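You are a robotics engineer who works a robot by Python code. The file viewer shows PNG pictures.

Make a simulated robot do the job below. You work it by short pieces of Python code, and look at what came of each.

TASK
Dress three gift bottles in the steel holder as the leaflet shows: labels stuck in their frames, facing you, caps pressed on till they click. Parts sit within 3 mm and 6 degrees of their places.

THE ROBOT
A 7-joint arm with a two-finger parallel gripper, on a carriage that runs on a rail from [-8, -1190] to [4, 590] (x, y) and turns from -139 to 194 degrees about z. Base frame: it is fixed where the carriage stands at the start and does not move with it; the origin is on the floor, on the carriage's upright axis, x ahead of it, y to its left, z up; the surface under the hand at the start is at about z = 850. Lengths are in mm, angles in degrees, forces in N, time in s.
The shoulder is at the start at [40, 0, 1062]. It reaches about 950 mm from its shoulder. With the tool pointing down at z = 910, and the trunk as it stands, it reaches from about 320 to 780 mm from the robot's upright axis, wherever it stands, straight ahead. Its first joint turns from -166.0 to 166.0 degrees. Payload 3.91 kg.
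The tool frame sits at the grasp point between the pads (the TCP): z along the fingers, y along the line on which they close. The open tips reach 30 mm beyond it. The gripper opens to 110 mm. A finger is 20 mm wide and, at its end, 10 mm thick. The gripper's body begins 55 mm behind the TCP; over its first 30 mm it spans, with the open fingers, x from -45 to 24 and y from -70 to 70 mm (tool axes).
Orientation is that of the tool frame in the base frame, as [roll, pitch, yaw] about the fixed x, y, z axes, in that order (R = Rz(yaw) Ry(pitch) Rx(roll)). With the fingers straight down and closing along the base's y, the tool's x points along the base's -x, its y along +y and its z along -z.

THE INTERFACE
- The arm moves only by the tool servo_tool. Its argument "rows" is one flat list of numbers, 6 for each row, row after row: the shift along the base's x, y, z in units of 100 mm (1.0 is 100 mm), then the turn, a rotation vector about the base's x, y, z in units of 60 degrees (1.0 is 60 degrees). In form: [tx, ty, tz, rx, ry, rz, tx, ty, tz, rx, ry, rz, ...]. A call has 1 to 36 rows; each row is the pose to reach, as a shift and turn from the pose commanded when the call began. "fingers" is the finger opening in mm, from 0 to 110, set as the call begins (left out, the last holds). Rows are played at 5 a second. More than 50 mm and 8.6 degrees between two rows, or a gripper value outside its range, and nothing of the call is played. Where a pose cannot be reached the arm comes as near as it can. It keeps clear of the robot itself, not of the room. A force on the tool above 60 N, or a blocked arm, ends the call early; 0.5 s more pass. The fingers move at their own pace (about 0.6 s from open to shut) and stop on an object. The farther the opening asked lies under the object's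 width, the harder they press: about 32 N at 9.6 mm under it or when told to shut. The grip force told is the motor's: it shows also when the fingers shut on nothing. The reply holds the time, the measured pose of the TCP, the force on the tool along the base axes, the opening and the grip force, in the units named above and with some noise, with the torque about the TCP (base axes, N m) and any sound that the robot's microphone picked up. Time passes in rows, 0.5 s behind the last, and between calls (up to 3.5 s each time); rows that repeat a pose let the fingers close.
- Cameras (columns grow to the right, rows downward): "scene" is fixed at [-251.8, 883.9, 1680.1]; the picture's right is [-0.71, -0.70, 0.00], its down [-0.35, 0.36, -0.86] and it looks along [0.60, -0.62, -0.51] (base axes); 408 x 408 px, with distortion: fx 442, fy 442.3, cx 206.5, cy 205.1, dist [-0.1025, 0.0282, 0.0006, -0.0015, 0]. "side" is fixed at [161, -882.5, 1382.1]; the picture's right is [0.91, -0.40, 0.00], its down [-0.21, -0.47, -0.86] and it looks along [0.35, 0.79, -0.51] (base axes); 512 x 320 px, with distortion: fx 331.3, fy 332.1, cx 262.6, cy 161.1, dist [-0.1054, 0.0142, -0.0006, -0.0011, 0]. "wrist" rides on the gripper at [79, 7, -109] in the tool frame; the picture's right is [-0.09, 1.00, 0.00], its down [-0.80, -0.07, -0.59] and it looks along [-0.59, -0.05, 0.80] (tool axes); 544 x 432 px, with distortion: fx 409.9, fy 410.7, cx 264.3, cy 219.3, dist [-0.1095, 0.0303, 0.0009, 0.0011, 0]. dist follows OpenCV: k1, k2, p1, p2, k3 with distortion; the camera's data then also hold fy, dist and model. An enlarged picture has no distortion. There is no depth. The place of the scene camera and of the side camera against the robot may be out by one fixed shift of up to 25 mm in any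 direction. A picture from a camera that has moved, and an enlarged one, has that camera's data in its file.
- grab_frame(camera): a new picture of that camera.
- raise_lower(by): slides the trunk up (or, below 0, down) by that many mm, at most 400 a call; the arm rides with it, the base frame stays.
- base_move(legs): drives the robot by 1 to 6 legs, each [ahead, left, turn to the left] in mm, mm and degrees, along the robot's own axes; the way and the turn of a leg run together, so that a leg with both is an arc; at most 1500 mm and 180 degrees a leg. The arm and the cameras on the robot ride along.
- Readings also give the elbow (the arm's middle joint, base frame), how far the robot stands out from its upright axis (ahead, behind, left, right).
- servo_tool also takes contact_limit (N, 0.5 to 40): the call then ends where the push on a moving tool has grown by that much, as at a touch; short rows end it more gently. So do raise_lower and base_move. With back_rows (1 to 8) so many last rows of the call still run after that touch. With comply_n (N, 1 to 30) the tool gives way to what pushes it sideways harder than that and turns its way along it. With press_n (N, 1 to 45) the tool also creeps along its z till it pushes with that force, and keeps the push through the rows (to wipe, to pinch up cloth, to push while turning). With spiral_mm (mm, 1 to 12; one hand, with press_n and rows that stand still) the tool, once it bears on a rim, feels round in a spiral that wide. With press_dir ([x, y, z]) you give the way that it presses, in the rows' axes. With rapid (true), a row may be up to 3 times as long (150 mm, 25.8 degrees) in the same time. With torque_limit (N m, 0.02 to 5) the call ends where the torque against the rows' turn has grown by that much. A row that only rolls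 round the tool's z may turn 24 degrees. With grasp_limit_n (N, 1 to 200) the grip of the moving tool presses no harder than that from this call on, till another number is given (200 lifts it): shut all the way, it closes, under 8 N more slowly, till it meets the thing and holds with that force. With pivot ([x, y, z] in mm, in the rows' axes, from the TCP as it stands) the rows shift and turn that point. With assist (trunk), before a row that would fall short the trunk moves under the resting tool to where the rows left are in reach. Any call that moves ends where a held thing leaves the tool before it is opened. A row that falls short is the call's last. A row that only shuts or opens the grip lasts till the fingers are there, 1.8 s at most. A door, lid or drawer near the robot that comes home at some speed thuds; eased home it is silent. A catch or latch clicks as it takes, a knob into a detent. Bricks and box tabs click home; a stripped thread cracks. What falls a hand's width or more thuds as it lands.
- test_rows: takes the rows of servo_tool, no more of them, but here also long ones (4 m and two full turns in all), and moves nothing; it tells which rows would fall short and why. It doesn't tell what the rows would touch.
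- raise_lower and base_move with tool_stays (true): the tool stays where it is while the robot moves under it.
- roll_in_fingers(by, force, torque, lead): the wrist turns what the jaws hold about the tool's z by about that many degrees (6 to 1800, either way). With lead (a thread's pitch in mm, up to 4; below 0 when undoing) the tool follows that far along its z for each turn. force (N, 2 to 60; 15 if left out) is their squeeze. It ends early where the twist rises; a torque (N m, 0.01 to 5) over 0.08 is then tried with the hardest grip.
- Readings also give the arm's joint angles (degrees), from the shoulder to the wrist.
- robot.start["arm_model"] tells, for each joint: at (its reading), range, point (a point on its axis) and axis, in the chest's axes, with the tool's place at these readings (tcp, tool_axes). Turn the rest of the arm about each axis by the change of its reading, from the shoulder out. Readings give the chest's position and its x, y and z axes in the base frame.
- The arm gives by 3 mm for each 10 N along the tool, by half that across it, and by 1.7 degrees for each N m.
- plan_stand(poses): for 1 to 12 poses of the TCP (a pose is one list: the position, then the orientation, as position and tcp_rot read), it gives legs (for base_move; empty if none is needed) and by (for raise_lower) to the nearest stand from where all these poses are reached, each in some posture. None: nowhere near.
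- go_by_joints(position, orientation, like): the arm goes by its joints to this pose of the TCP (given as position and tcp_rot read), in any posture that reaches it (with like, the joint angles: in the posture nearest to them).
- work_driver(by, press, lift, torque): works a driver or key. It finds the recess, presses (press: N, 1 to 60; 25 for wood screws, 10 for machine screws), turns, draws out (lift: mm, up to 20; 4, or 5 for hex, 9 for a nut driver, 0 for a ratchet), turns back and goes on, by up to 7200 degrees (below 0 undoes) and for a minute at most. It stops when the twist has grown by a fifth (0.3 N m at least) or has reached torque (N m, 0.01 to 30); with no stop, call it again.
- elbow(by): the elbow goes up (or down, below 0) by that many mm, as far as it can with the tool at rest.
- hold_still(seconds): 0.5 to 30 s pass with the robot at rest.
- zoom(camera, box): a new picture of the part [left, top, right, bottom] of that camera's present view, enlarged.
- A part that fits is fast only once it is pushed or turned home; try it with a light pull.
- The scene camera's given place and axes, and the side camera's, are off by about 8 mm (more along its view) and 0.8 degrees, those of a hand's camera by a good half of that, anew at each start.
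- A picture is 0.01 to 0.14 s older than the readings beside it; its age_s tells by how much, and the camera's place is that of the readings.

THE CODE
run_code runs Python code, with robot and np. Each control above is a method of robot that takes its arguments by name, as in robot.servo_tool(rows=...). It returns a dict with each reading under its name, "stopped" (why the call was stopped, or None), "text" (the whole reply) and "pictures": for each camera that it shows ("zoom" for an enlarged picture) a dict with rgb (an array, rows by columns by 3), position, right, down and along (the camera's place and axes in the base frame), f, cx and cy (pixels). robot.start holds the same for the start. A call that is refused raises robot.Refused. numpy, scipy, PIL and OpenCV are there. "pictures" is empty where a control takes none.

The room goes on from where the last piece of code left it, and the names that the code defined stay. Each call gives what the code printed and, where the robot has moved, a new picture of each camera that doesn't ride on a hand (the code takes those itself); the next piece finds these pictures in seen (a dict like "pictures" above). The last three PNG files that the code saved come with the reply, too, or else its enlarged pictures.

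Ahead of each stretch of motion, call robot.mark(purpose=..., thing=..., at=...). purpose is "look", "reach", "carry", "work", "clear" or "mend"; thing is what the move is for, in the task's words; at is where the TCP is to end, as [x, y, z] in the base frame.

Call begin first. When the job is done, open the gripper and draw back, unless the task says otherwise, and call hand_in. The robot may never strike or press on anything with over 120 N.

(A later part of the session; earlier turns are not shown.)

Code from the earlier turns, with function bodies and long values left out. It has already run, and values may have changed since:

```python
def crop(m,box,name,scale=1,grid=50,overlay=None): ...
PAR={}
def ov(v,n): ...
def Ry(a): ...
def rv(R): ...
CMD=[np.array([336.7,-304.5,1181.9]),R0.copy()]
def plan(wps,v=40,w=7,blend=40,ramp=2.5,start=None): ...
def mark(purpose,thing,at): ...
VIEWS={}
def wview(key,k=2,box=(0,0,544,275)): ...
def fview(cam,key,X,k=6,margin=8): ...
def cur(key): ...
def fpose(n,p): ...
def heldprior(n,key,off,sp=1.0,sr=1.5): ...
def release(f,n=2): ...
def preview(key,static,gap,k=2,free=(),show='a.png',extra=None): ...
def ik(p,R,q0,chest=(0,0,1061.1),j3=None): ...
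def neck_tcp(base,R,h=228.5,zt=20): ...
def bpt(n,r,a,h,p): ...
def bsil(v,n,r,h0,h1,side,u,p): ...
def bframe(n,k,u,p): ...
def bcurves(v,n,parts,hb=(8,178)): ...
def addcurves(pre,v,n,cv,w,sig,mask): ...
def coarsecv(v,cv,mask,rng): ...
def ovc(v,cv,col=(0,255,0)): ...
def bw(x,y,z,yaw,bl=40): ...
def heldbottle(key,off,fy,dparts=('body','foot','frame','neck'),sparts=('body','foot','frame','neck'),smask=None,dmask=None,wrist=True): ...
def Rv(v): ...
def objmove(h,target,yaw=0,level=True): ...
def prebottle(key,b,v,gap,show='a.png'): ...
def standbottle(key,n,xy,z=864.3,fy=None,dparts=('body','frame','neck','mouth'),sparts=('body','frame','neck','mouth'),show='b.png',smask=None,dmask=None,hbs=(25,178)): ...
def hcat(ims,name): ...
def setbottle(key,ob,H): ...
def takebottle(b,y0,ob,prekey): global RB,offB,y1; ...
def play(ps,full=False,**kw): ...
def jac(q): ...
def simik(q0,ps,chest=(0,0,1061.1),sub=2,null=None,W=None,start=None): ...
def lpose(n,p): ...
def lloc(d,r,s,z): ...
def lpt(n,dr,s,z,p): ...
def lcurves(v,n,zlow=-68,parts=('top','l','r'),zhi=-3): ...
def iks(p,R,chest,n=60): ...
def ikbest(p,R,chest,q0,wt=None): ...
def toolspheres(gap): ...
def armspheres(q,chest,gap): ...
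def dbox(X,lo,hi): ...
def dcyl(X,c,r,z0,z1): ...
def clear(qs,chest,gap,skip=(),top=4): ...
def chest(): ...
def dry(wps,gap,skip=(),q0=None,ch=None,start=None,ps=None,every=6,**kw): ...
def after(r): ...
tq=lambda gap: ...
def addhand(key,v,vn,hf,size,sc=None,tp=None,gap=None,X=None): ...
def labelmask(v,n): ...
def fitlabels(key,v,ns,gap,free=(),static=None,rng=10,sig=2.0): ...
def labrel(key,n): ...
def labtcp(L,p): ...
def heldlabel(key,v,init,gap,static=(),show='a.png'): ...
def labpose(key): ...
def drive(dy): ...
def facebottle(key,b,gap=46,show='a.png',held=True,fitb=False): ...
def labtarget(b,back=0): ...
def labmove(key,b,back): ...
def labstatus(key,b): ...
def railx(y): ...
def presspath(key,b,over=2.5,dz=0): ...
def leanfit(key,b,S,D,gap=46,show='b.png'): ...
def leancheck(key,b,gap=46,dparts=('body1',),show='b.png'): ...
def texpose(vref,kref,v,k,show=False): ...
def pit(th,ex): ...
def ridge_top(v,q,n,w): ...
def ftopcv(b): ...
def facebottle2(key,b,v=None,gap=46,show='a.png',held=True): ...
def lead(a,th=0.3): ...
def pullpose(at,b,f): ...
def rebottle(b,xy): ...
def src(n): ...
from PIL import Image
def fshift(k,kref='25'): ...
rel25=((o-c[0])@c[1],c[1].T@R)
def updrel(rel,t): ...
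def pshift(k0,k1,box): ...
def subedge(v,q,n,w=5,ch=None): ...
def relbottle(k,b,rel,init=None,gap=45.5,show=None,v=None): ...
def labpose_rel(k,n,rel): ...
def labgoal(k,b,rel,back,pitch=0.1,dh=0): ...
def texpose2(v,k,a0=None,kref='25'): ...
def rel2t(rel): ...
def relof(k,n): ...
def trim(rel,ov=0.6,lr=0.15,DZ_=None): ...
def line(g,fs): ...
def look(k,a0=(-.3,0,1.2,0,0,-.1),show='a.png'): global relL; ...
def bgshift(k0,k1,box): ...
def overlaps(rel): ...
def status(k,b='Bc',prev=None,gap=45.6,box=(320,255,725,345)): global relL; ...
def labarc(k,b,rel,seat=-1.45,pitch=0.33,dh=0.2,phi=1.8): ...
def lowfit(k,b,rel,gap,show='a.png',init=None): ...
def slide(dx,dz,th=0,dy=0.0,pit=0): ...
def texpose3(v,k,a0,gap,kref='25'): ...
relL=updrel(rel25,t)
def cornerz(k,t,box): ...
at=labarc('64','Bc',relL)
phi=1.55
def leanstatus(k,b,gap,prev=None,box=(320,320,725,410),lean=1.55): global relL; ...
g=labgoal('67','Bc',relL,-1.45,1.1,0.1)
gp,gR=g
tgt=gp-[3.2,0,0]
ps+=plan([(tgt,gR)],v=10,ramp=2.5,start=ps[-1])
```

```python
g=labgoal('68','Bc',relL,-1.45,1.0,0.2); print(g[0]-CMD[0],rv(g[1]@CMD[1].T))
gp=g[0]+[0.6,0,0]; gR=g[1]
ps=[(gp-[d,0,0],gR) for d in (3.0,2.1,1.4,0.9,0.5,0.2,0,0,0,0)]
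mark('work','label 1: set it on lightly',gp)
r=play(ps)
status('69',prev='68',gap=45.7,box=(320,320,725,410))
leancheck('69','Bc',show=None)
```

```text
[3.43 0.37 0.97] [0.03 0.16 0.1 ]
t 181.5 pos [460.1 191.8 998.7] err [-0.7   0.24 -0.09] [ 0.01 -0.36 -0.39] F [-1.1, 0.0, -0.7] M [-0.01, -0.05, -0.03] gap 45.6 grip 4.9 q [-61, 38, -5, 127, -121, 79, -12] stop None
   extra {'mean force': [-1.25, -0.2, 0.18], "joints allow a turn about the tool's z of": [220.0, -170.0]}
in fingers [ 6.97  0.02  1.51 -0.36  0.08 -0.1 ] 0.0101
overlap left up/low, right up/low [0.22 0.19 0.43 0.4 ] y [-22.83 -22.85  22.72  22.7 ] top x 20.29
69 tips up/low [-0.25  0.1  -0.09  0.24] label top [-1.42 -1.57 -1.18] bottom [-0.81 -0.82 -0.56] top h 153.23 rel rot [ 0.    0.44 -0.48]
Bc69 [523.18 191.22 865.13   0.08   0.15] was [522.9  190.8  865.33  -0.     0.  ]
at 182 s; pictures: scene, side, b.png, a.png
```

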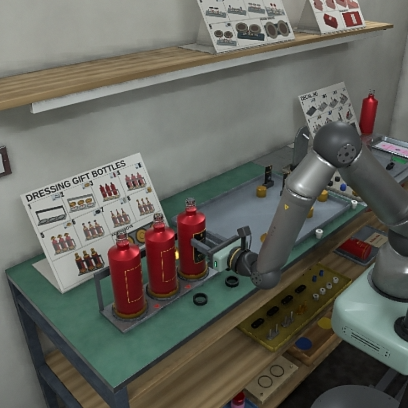

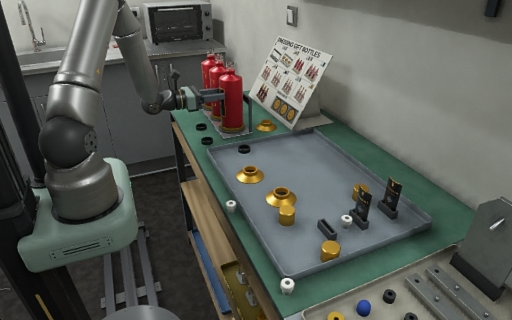

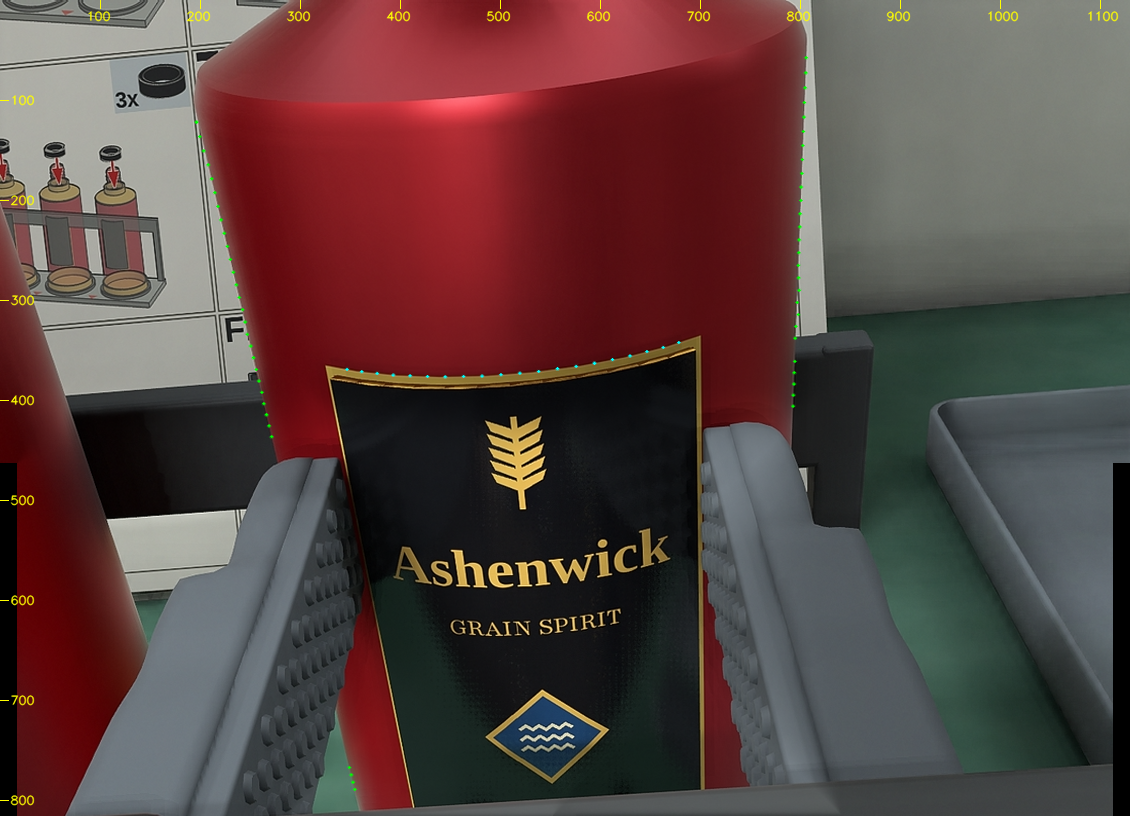

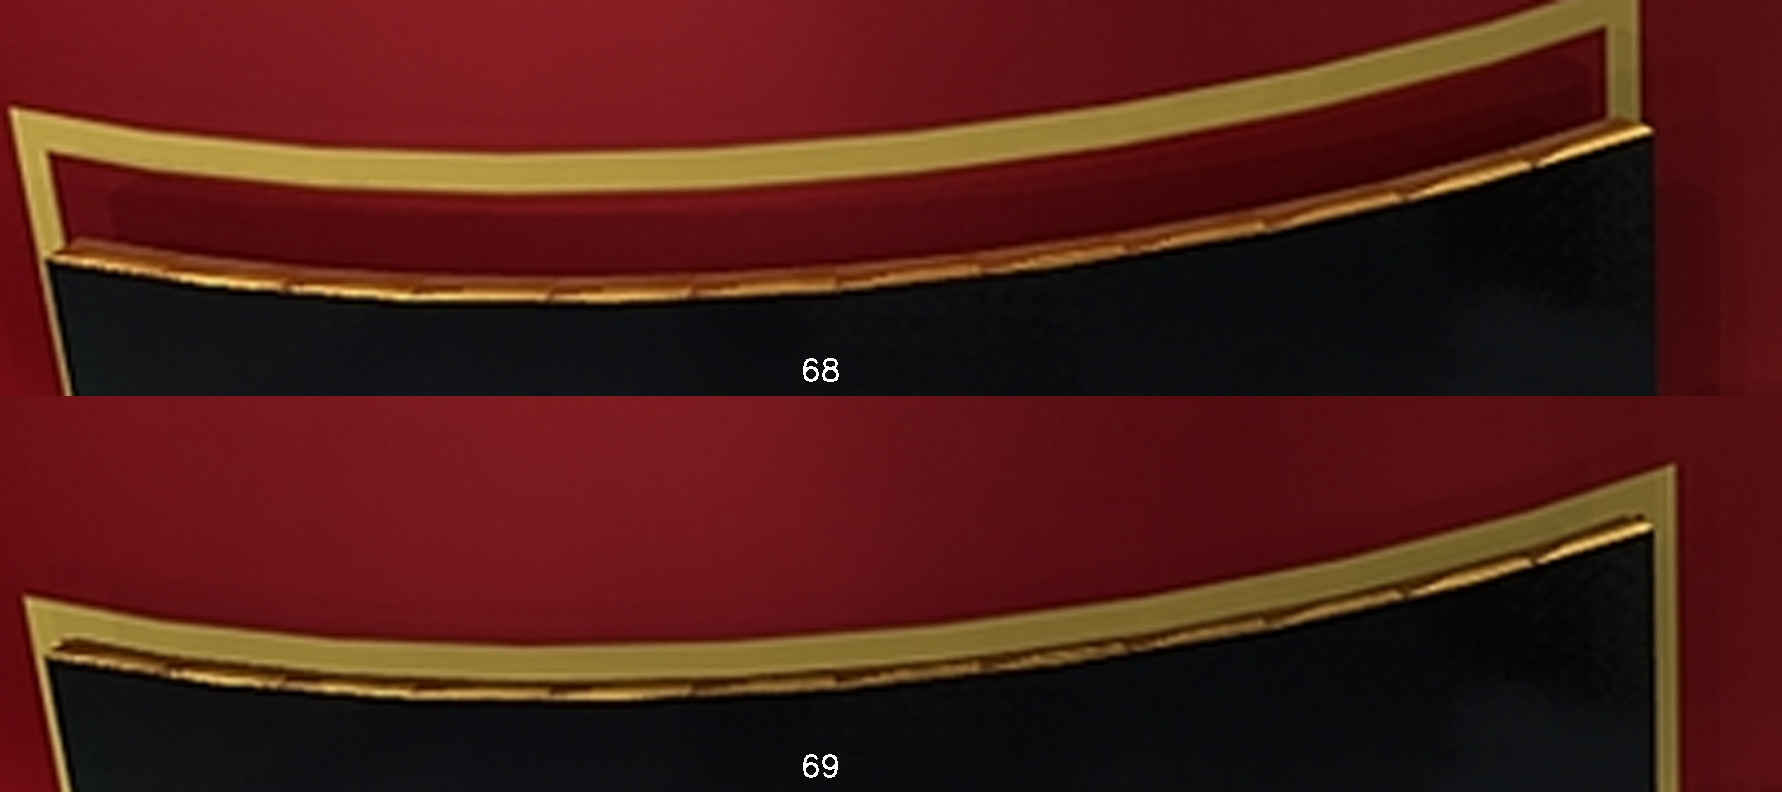

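```python
mark('work','light pull on the label',CMD[0]-[1.5,0,0])
prev='69'
for i in range(4):
    g=(CMD[0]+[-0.5,0,0],CMD[1].copy())
    r=play(line(g,(0.5,1,1,1,1)))
    k='70%d'%i; v=wview(k,3,(95,0,450,260)); relbottle(k,'Bc',relL,gap=45.6)
    o,R=fpose('Bq'+k,PAR); c=cur(k); lo=c[0]+c[1]@relL[0]; gapx=((labtarget('Bq'+k)[0]-lo)@R)[0]
    print('   label top off its place',round(gapx,2),{n:bgshift(prev,k,bx) for n,bx in {'railend':(820,310,900,400),'frame':(660,325,720,348)}.items()}); prev=k
    if r['mean force'][0]>0.45 or gapx>-1.0: break
```

```text
t 182.6 pos [460.1 191.8 998.7] err [-0.2   0.24 -0.09] [-0.01 -0.27 -0.39] F [-0.4, 0.1, 0.7] M [-0.01, -0.08, 0.0] gap 45.6 grip 5.0 q [-61, 38, -5, 127, -121, 79, -12] stop None
   extra {'mean force': [-1.04, -0.05, 0.12], "joints allow a turn about the tool's z of": [220.0, -170.0]}
700 tips up/low [-0.27  0.08 -0.09  0.25] label top [-1.42 -1.56 -1.18] bottom [-0.71 -0.7  -0.46] top h 153.24 rel rot [ 0.01  0.51 -0.48]
   label top off its place -1.56 {'railend': [0.04, -0.13], 'frame': [-0.05, 0.02]}
t 183.7 pos [460.  191.8 998.7] err [ 0.2   0.24 -0.09] [-0.01 -0.27 -0.29] F [-0.2, -0.4, -0.1] M [0.0, -0.03, 0.0] gap 45.6 grip 4.8 q [-61, 38, -5, 127, -121, 79, -12] stop None
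   extra {'mean force': [-0.77, 0.58, -0.44], "joints allow a turn about the tool's z of": [220.0, -170.0]}
701 tips up/low [-0.27  0.08 -0.08  0.25] label top [-1.43 -1.58 -1.19] bottom [-0.67 -0.64 -0.41] top h 153.24 rel rot [ 0.01  0.56 -0.42]
   label top off its place -1.57 {'railend': [0.02, -0.32], 'frame': [-0.01, 0.04]}
t 184.8 pos [459.1 191.4 999.3] err [-0.2  -0.16  0.51] [ 0.01 -0.26 -0.29] F [0.3, 0.1, 0.2] M [0.0, 0.0, -0.01] gap 45.6 grip 4.7 q [-61, 38, -5, 127, -121, 79, -12] stop None
   extra {'mean force': [0.09, -0.4, -0.15], "joints allow a turn about the tool's z of": [220.0, -170.0]}
702 tips up/low [0.95 1.23 1.17 1.42] label top [-0.21 -0.15 -0.05] bottom [0.65 0.88 0.82] top h 154.1 rel rot [ 0.01  0.61 -0.44]
   label top off its place -0.14 {'railend': [-0.86, 0.53], 'frame': [-1.22, 2.56]}
at 185 s; pictures: scene, side, 959_zoom.png, 960_zoom.png, 961_zoom.png
```

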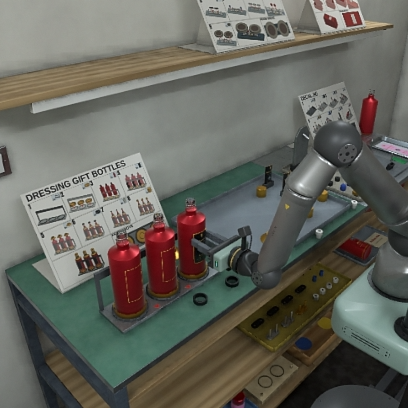

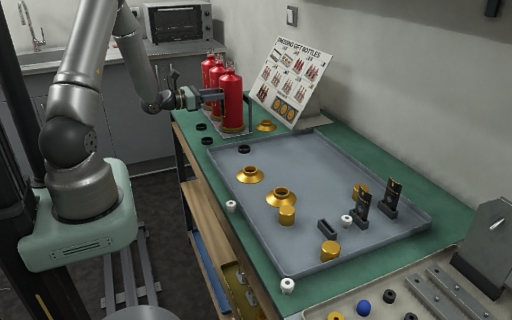

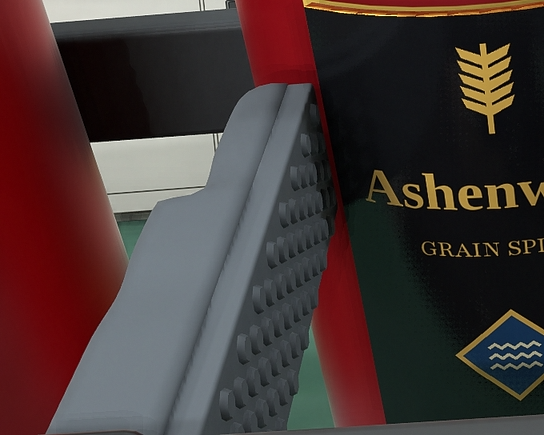

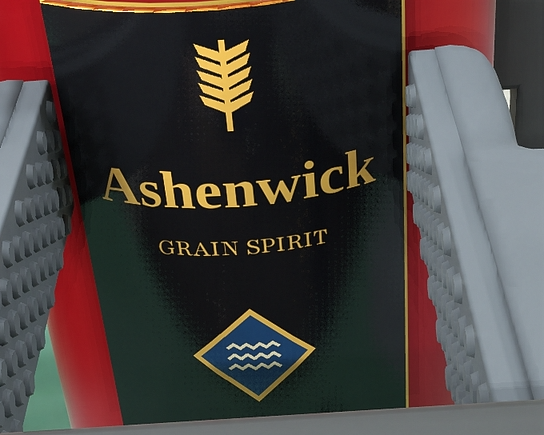

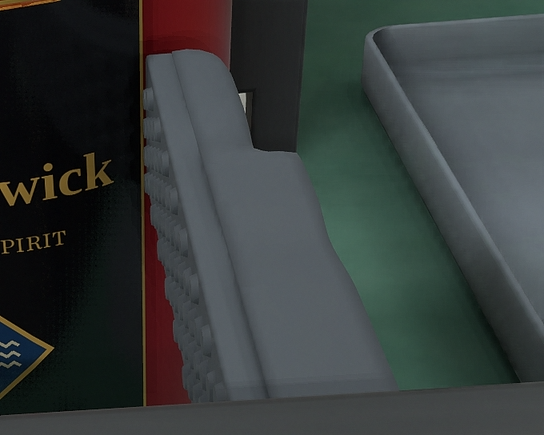

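```python
t,e=texpose2(VIEWS['W702'],'702',rel2t(relL)); print(t); relL=updrel(rel25,t); relbottle('702','Bc',relL,gap=45.6)
g=labgoal('702','Bc',relL,-1.45,0.4,0.1); print(g[0]-CMD[0],rv(g[1]@CMD[1].T))
gp,gR=g; tgt=gp-[3.5,0,0]
mark('mend','label 1: lift clear and set on again',tgt)
ps=plan([(gp-[30,0,0],gR,0)],v=14,ramp=2)
ps+=plan([(tgt,gR)],v=10,ramp=2.5,start=ps[-1])
r=play(ps,grasp_limit_n=20.0)
status('71',gap=45.0,box=(320,320,725,410))
```

```text
[ 6.97  0.02  1.5  -0.36  0.16 -0.1 ]
702 tips up/low [0.95 1.23 1.17 1.42] label top [-0.18 -0.12 -0.02] bottom [0.56 0.77 0.73] top h 154.09 rel rot [ 0.01  0.53 -0.44]
[ 1.39 -0.2  -1.49] [-0.01 -0.13  0.04]
t 187.3 pos [457.  190.5 998.3] err [-0.19 -0.86  1.  ] [ 0.01 -0.14 -0.33] F [-0.1, 0.0, -0.3] M [0.0, -0.01, -0.04] gap 45.3 grip 17.2 q [-61, 38, -5, 127, -121, 79, -11] stop None
   extra {"joints allow a turn about the tool's z of": [220.0, -170.0]}
in fingers [ 6.97  0.02  1.5  -0.36  0.16 -0.1 ] 0.0103
overlap left up/low, right up/low [0.24 0.18 0.44 0.38] y [-22.83 -22.85  22.72  22.7 ] top x 20.29
71 tips up/low [2.08 2.07 2.31 2.27] label top [1.1  1.24 0.99] bottom [1.91 2.18 1.76] top h 151.92 rel rot [-0.02  0.56 -0.41]
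at 187 s; pictures: scene, side, b.png, a.png
```

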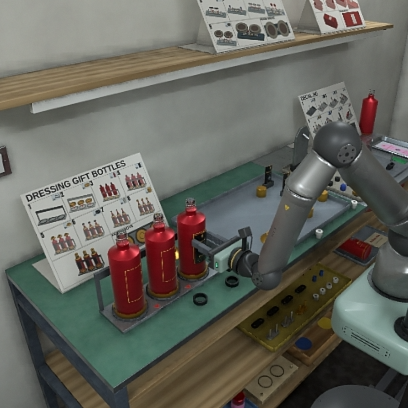

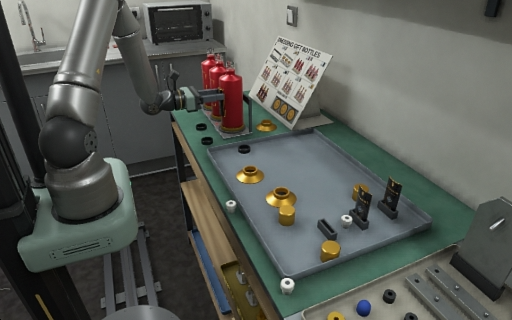

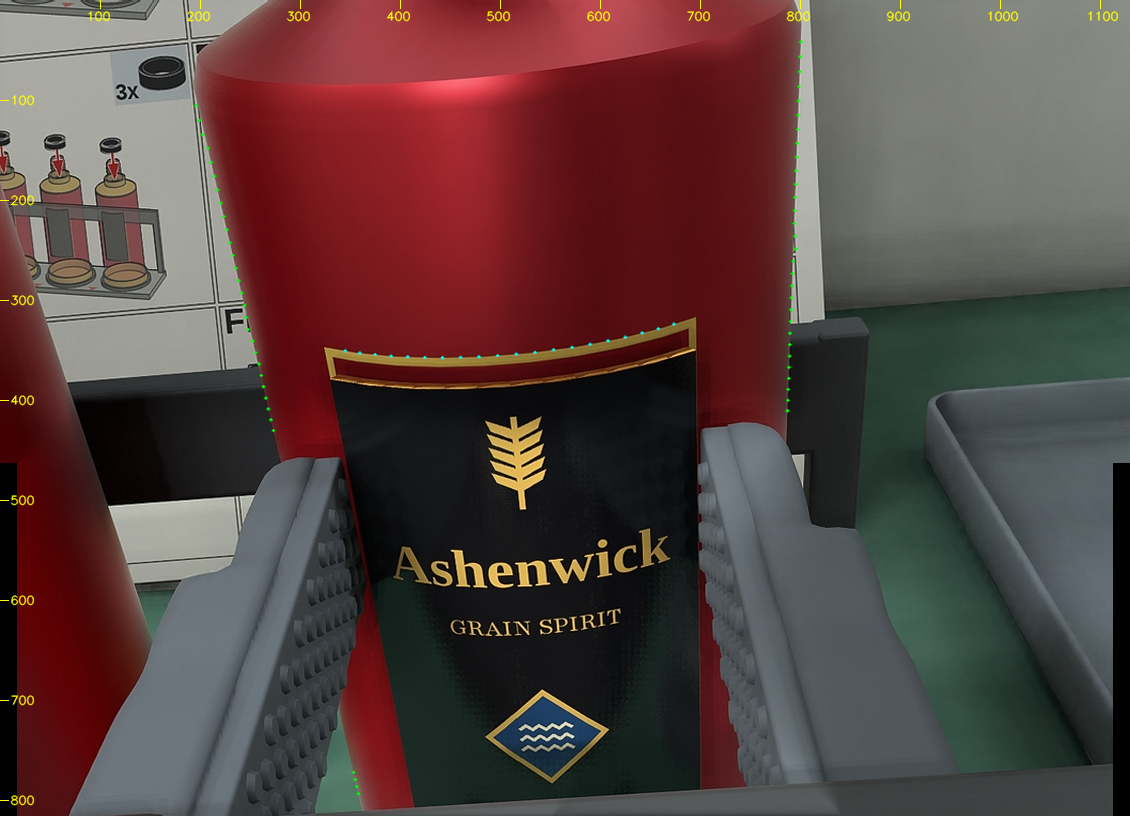

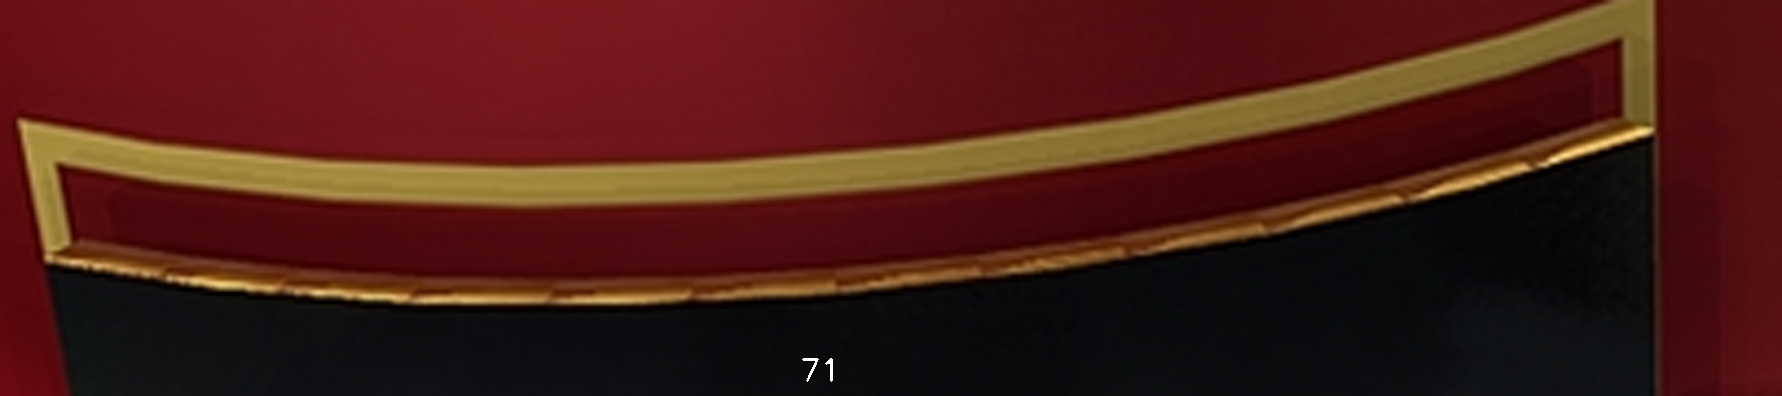

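```python
at=labarc('71','Bc',relL,pitch=0.42,dh=0.1); phi=1.6
ps=[at(0,-1.5),at(0,-0.4),at(0,0.5),at(phi*.33,.7),at(phi*.66,.9),at(phi,1.1),at(phi,2.4),at(phi,3.8),at(phi,4.9)]
ps+=[ps[-1]]*14
mark('work','label 1: press it on',ps[-1][0])
r=play(ps)
leanstatus('72','Bc',45.1)
print(r['text'])
```

```text
seat [2.75 0.09 0.68] [ 0.02 -0.14  0.01] piv [562.34 191.16 865.33]
t 192.0 pos [ 464.   193.1 1003. ] err [-4.58  1.65  2.41] [-0.08 -0.1   0.07] F [-12.5, -2.0, -0.2] M [-0.06, 0.0, -0.11] gap 45.3 grip 17.5 q [-60, 37, -5, 127, -122, 76, -13] stop None
   extra {'mean force': [-12.3, -1.13, -0.66], "joints allow a turn about the tool's z of": [220.0, -180.0]}
in fingers [ 6.93  0.03  1.41 -0.53  0.21 -0.06] 0.0106
overlap left up/low, right up/low [0.27 0.19 0.61 0.53] y [-22.81 -22.84  22.73  22.7 ] top x 20.25
72 tips up/low [-0.69 -0.09 -0.44  0.17] label top [-1.54 -1.66 -1.21] bottom [-0.76 -0.56 -0.19] top h 153.76 rel rot [ 0.13  0.65 -0.2 ]
time_s: 192.0
position: [464.0, 193.1, 1003.0]
tcp_rot: [175.6, -87.8, 4.6]
force: [-12.5, -2.0, -0.2]
mean force: [-12.3, -1.13, -0.66]
moment: [-0.06, 0.0, -0.11]
finger_gap: 45.3
gripper_force: 17.5
joint angles: [-60.2, 36.9, -4.7, 126.6, -121.5, 76.4, -12.8]
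elbow: [170.6, 79.7, 1342.1]
joints allow a turn about the tool's z of: [220.0, -180.0]
trunk travel left (down, up): [-507.0, 83.0]
robot x, y, heading: [-1.5, -140.7, -0.1]
stands out: [496.0, 209.0, 939.0, 1263.0]
chest position: [-2.7, -138.3, 1061.9]
chest axes: [[1.0, 0.0017, 0.0009], [-0.0017, 1.0, 0.0001], [-0.0009, -0.0001, 1.0]]
at 192 s; pictures: scene, side, b.png, a.png
```

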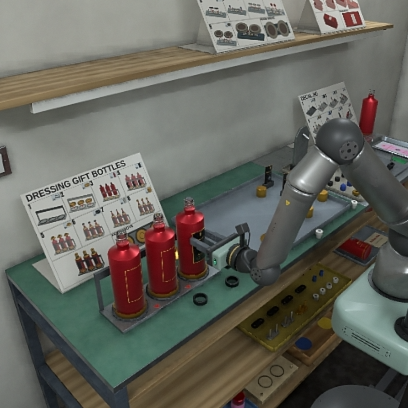

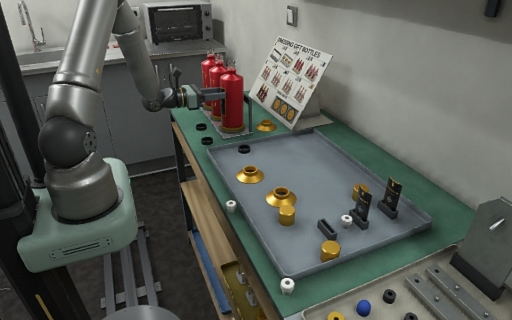

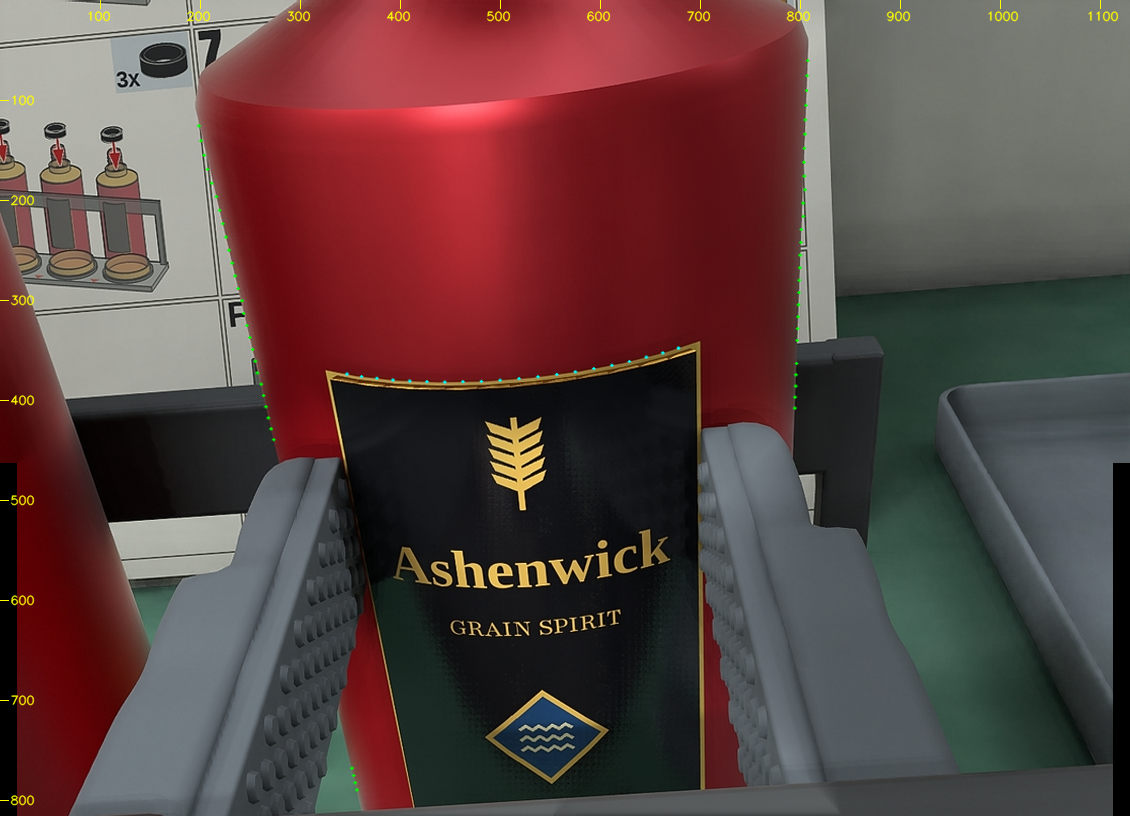

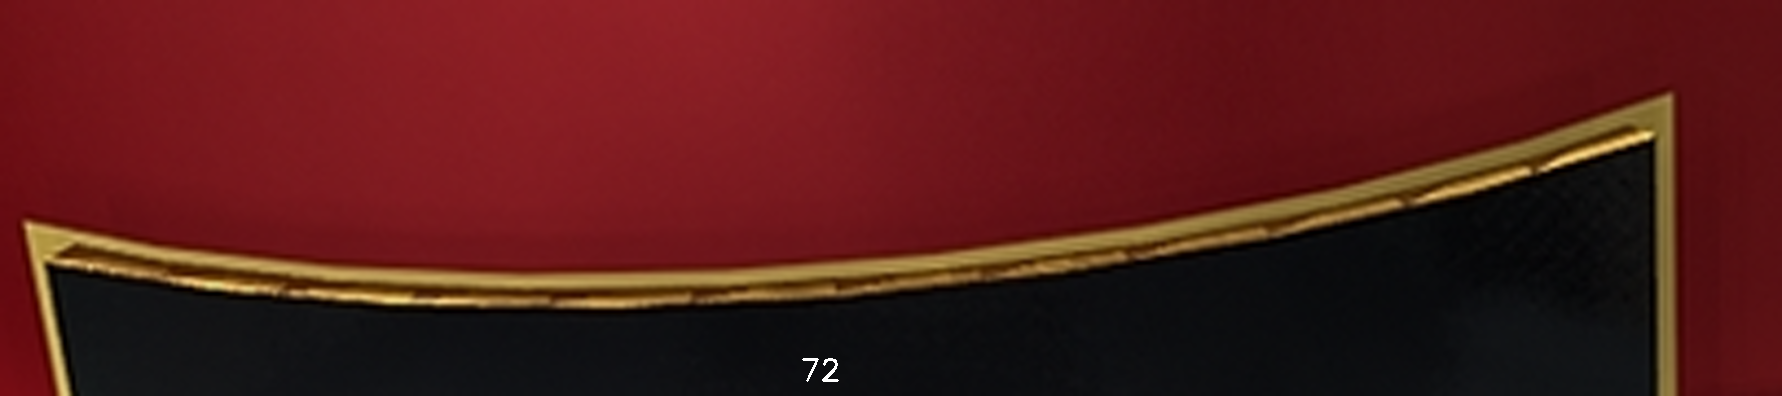

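```python
mark('clear','label 1',at(phi,2.2)[0])
r=play([at(phi,3.5),at(phi,2.2)])
r=release(58,1)
v=wview('73',3,(95,0,450,260)); crop(v,[0,0,3000,3000],'a.png',1.0,100)
leancheck('73','Bc',gap=58)
```

```text
t 192.6 pos [ 464.   192.8 1002.9] err [-1.88  1.35  2.2 ] [-0.03 -0.1   0.27] F [-4.4, 1.0, -0.6] M [-0.01, -0.01, 0.06] gap 45.3 grip 17.1 q [-60, 37, -5, 127, -122, 76, -12] stop None
   extra {"joints allow a turn about the tool's z of": [220.0, -180.0]}
t 193.6 pos [ 464.4  193.5 1003.2] err [-1.48  2.05  2.5 ] [ 0.02 -0.19  0.07] F [-0.6, 0.5, 0.0] M [0.02, 0.02, 0.02] gap 58.3 grip 0.1 q [-60, 37, -5, 127, -121, 77, -13] stop None
   extra {'mean force': [-0.47, -0.17, 0.0], "joints allow a turn about the tool's z of": [220.0, -170.0]}
Bc73 [523.01 191.54 865.     0.12   0.12] was [522.9  190.8  865.33  -0.     0.  ]
at 194 s; pictures: scene, side, a.png, b.png
```

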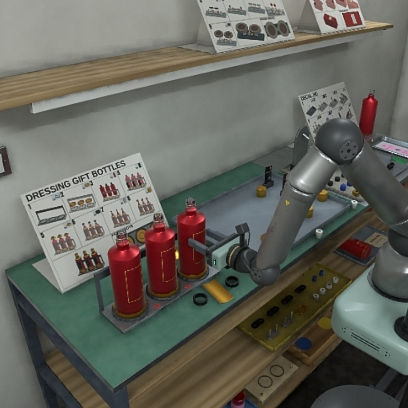

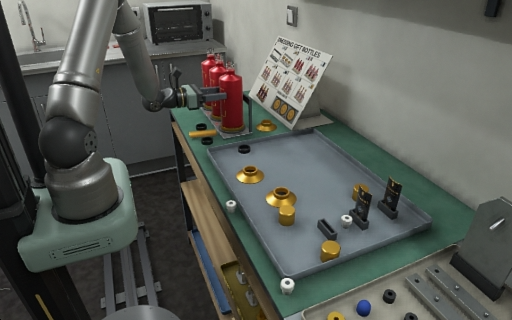

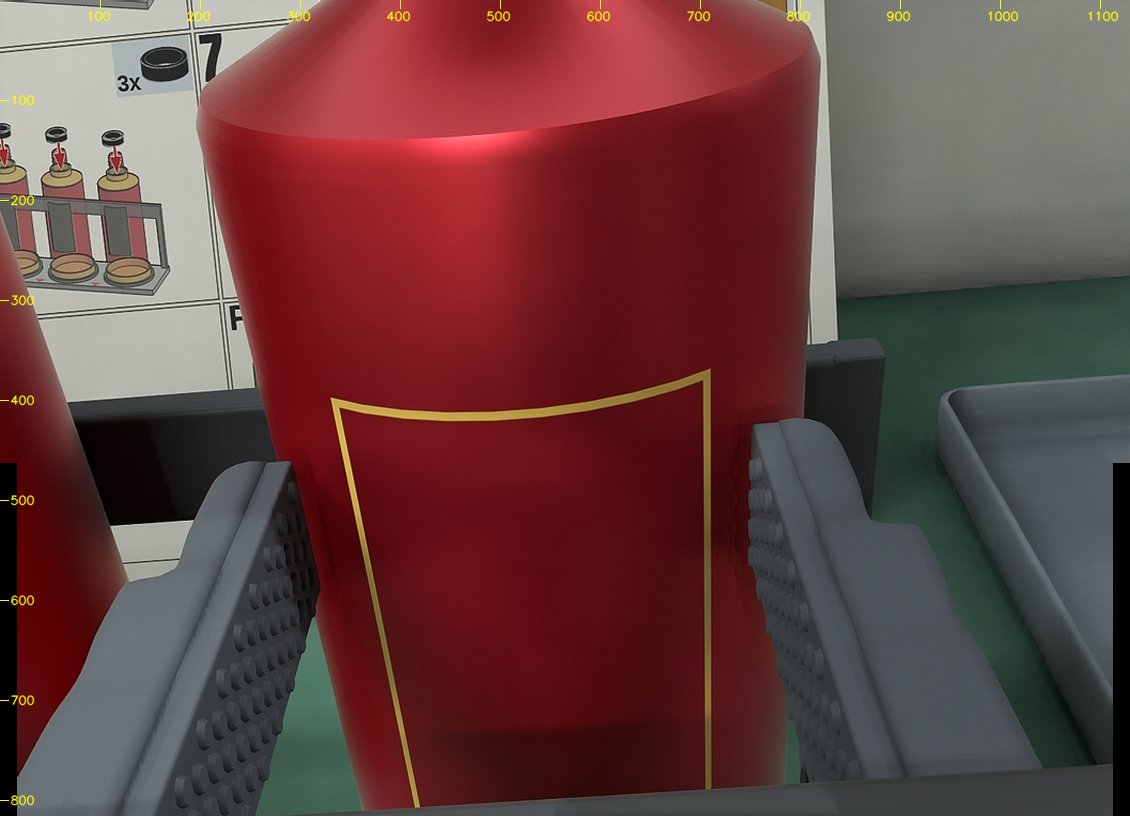

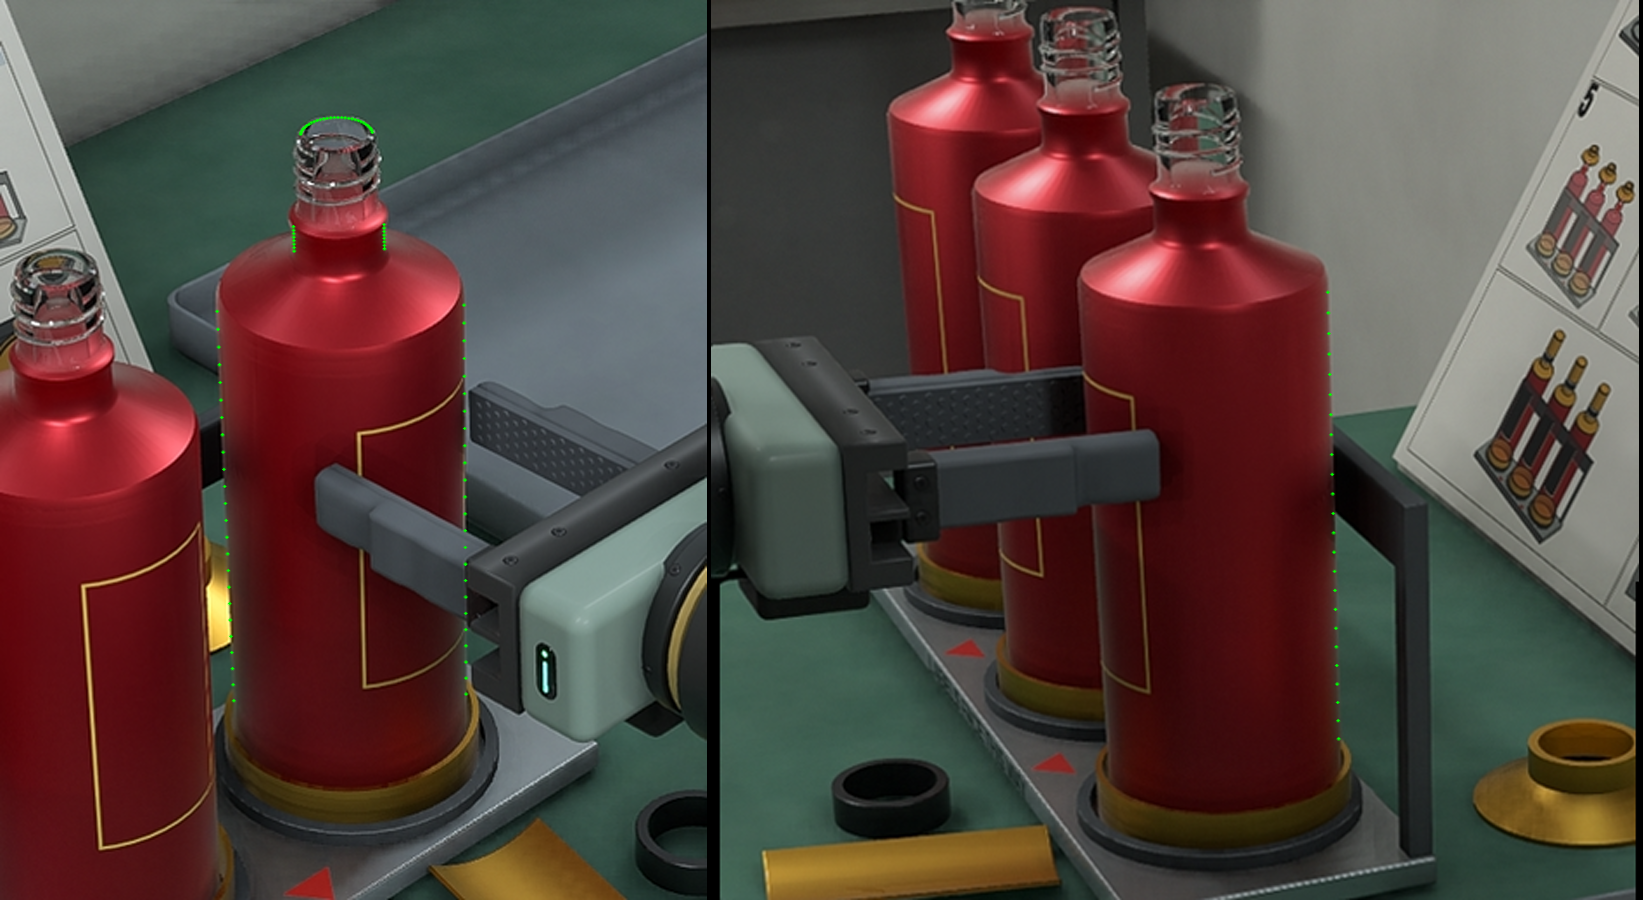

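```python
X=np.array([[x,y,z] for x in(365,500) for y in(110,285) for z in(850,885)],float)
ims=[]
for cam in('scene','side'):
    v=fview(cam,'73z',X,6,2); o=ov(v,'R1')+ov(v,'R2'); ims.append(crop(v,[0,0,3000,3000],None,1500/v['rgb'].shape[1],50,o))
Image.fromarray(ims[0]).save('a.png'); Image.fromarray(ims[1]).save('b.png')
```

```text
at 194 s; pictures: a.png, b.png
```

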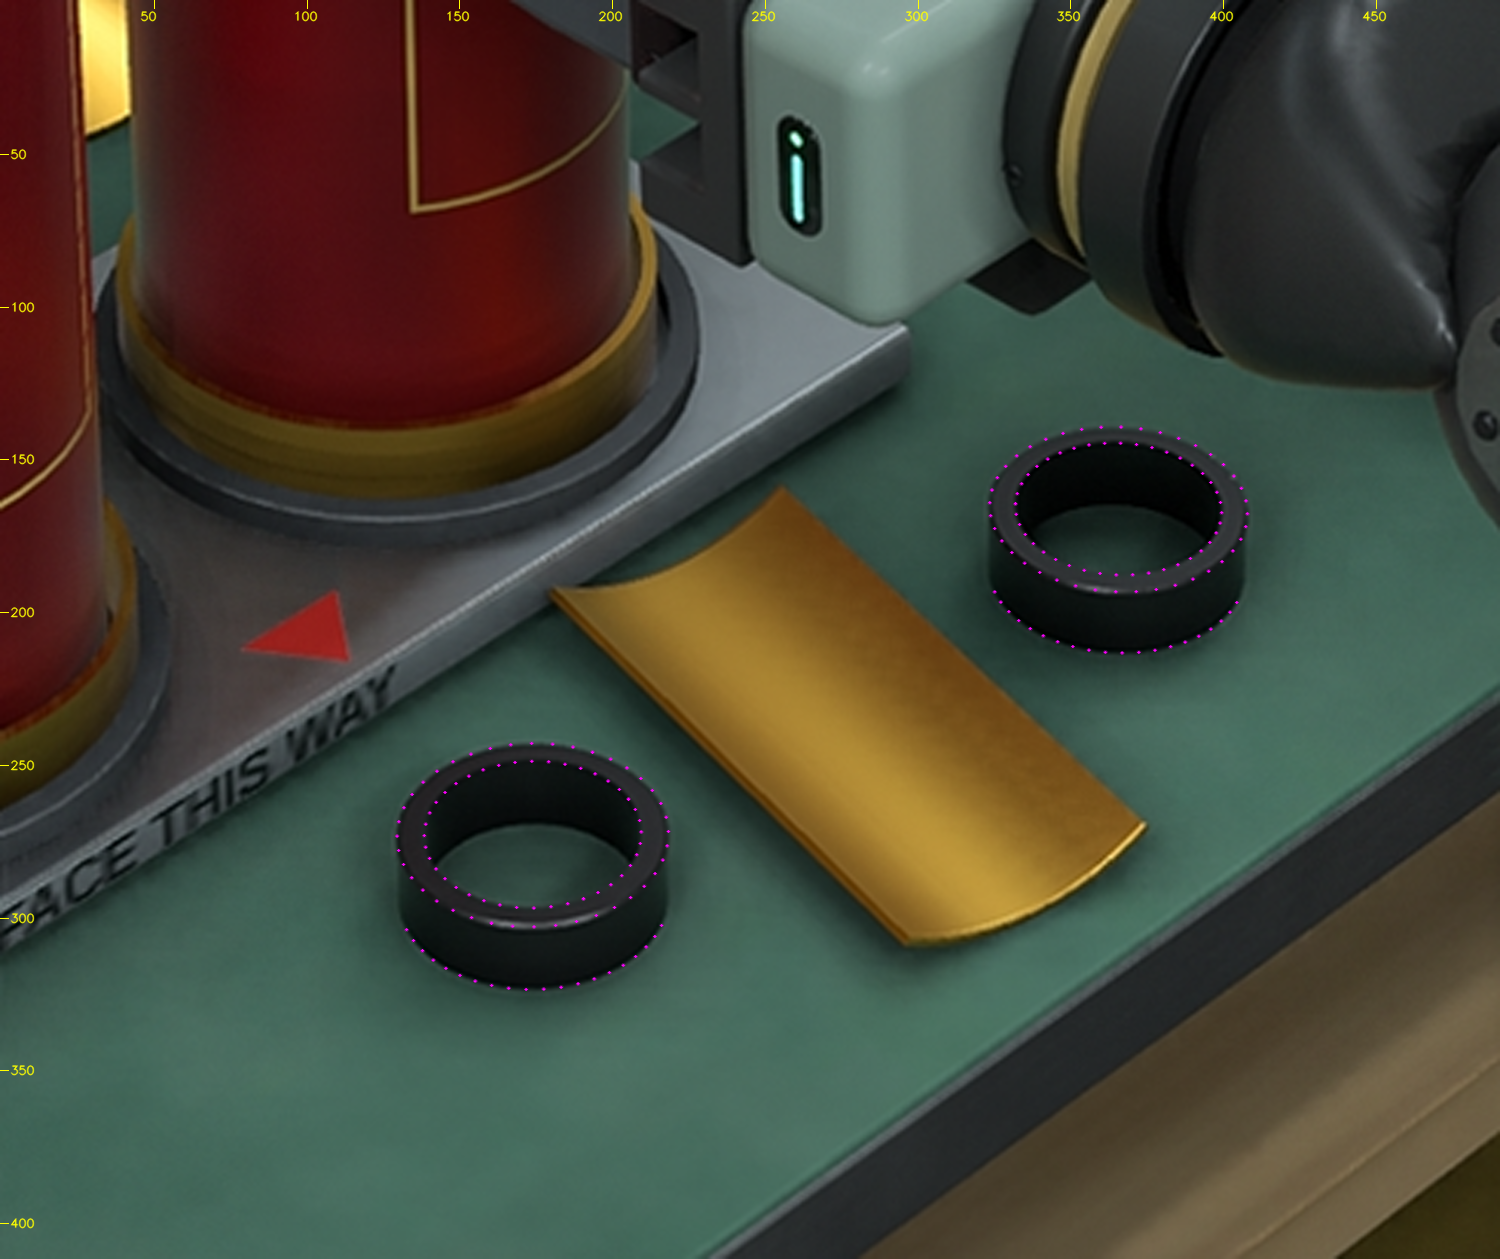

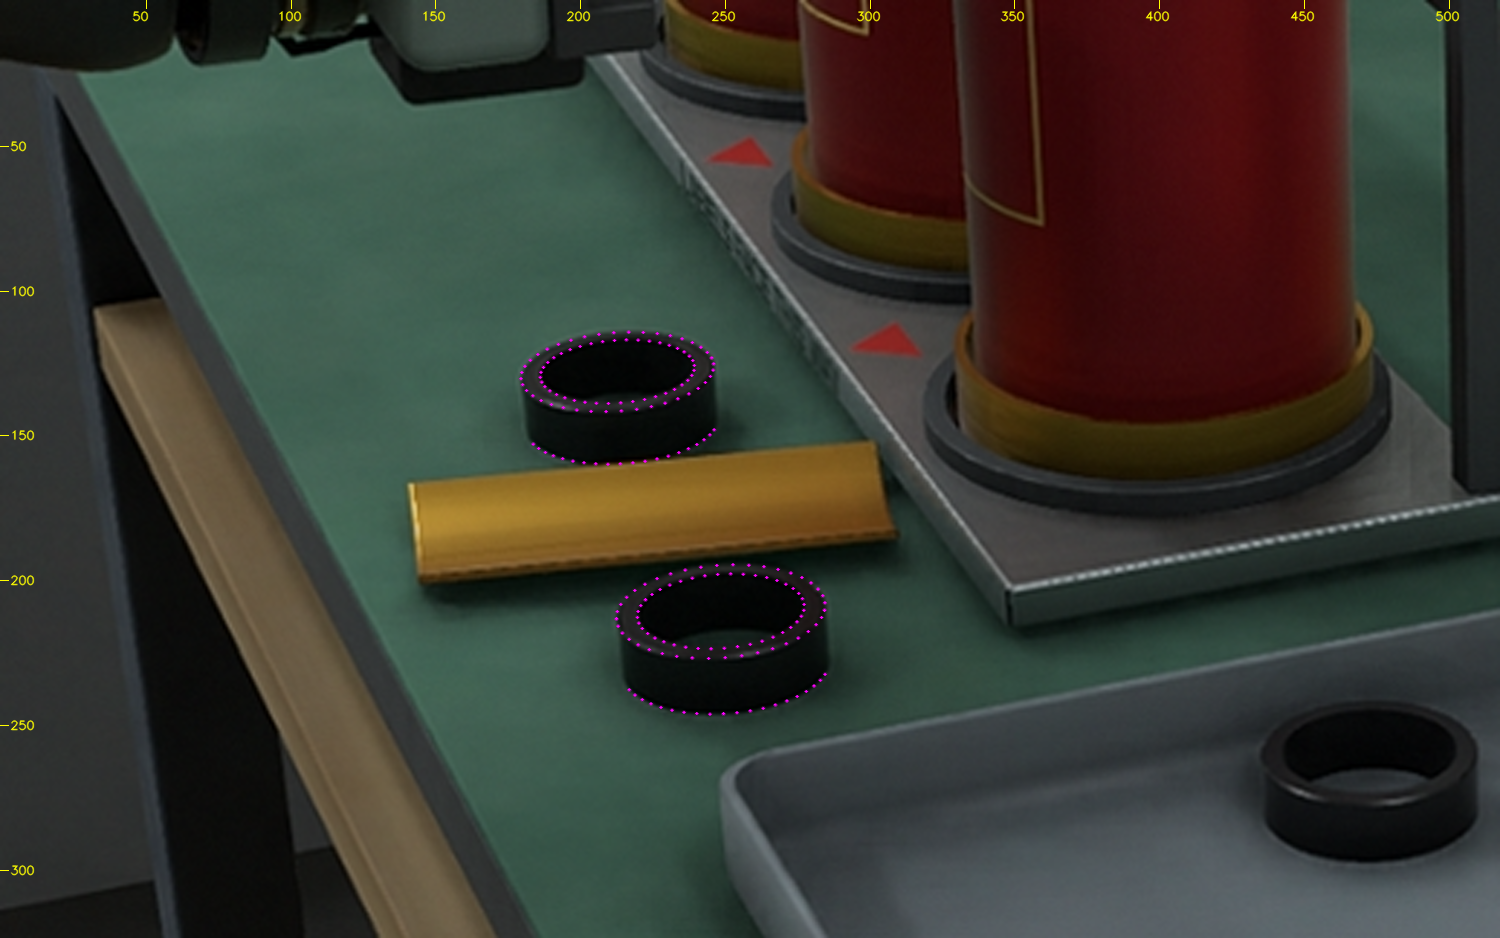

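```python
B2={'wheat':(475,410,560,515),'text':(390,520,675,595),'grain':(445,605,630,640),'diam':(480,685,615,788)}
for a,b in [('67','68'),('68','69'),('69','700'),('700','701'),('701','702'),('702','71'),('71','72'),('64','65'),('65','66'),('66','67')]:
    print(a,b,{n:pshift(a,b,bx) for n,bx in B2.items()})
for k in ['68','69','700','701','702']:
    t,e=texpose2(VIEWS['W'+k],k,[7,0,1.5,-.4,0,-.1]); print(k,t)
BG={'leaflet':(30,90,170,300),'railend':(820,310,900,400),'tray':(900,380,1000,470),'frameR':(660,325,720,348),'frameL':(315,355,380,378),'shoulderR':(760,10,815,90),'shoulderL':(185,40,260,120)}
for a,b in [('69','700'),('700','701'),('701','702')]:
    print(a,b,{n:bgshift(a,b,bx) for n,bx in BG.items()})
BG={'leaflet':(30,90,190,330),'railend':(820,350,900,430),'tray':(900,400,1000,470),'frameR':(660,370,720,402),'frameL':(325,405,390,432),'shoulderR':(760,40,815,130),'shoulderL':(195,90,280,170),'Bb':(40,330,110,420)}
for a,b in [('36','37'),('37','38')]:
    print(a,b,{n:bgshift(a,b,bx) for n,bx in BG.items()})
```

```text
67 68 {'wheat': [-0.01, 0.0], 'text': [0.01, 0.0], 'grain': [0.02, 0.01], 'diam': [0.01, 0.0]}
68 69 {'wheat': [0.09, 0.32], 'text': [0.05, 0.07], 'grain': [0.04, -0.06], 'diam': [0.03, -0.33]}
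69 700 {'wheat': [-0.02, 0.01], 'text': [-0.02, 0.0], 'grain': [-0.03, -0.01], 'diam': [-0.02, -0.02]}
700 701 {'wheat': [-0.04, 0.1], 'text': [-0.02, 0.03], 'grain': [-0.01, 0.0], 'diam': [-0.02, -0.06]}
701 702 {'wheat': [0.03, 0.04], 'text': [0.03, 0.0], 'grain': [0.03, -0.02], 'diam': [0.02, -0.05]}
702 71 {'wheat': [0.03, 0.02], 'text': [0.01, 0.01], 'grain': [0.01, 0.01], 'diam': [0.01, 0.0]}
71 72 {'wheat': [0.02, 0.63], 'text': [-0.03, 0.59], 'grain': [-0.1, 0.56], 'diam': [-0.2, 0.48]}
64 65 {'wheat': [-0.51, 2.57], 'text': [-0.44, 3.21], 'grain': [-0.54, 3.54], 'diam': [-0.71, 4.1]}
65 66 {'wheat': [-0.03, 0.13], 'text': [-0.04, 0.08], 'grain': [-0.03, 0.07], 'diam': [-0.02, 0.05]}
66 67 {'wheat': [0.01, -0.0], 'text': [0.01, 0.0], 'grain': [0.01, 0.0], 'diam': [0.01, 0.01]}
68 [ 6.98  0.02  1.52 -0.41 -0.11 -0.1 ]
69 [ 6.97  0.02  1.51 -0.36  0.08 -0.1 ]
700 [ 6.97  0.02  1.52 -0.37  0.08 -0.1 ]
701 [ 6.97  0.01  1.5  -0.37  0.14 -0.1 ]
702 [ 6.97  0.02  1.5  -0.36  0.16 -0.1 ]
69 700 {'leaflet': [0.03, -0.07], 'railend': [0.04, -0.13], 'tray': [-0.06, -0.2], 'frameR': [-0.05, 0.02], 'frameL': [-0.04, 0.03], 'shoulderR': [-0.03, -0.51], 'shoulderL': [0.02, -0.08]}
700 701 {'leaflet': [0.04, -0.38], 'railend': [0.02, -0.32], 'tray': [-0.02, -0.4], 'frameR': [-0.01, 0.04], 'frameL': [-0.08, 0.07], 'shoulderR': [0.08, 0.39], 'shoulderL': [0.07, -0.38]}
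701 702 {'leaflet': [1.81, 0.37], 'railend': [-0.86, 0.53], 'tray': [-1.15, -0.3], 'frameR': [-1.22, 2.56], 'frameL': [1.66, 1.4], 'shoulderR': [-1.82, 4.73], 'shoulderL': [2.15, 1.3]}
36 37 {'leaflet': [0.08, 0.11], 'railend': [0.03, 0.14], 'tray': [0.02, 0.11], 'frameR': [-0.01, -0.0], 'frameL': [0.02, -0.04], 'shoulderR': [0.11, 0.41], 'shoulderL': [0.07, 0.11], 'Bb': [-0.01, 0.06]}
37 38 {'leaflet': [0.85, 1.61], 'railend': [-0.42, -0.23], 'tray': [0.06, 0.57], 'frameR': [0.04, 0.12], 'frameL': [0.02, -0.01], 'shoulderR': [-0.27, -0.0], 'shoulderL': [0.51, 1.35], 'Bb': [-0.22, 1.31]}
at 194 s; pictures: none, as the robot has not moved
```

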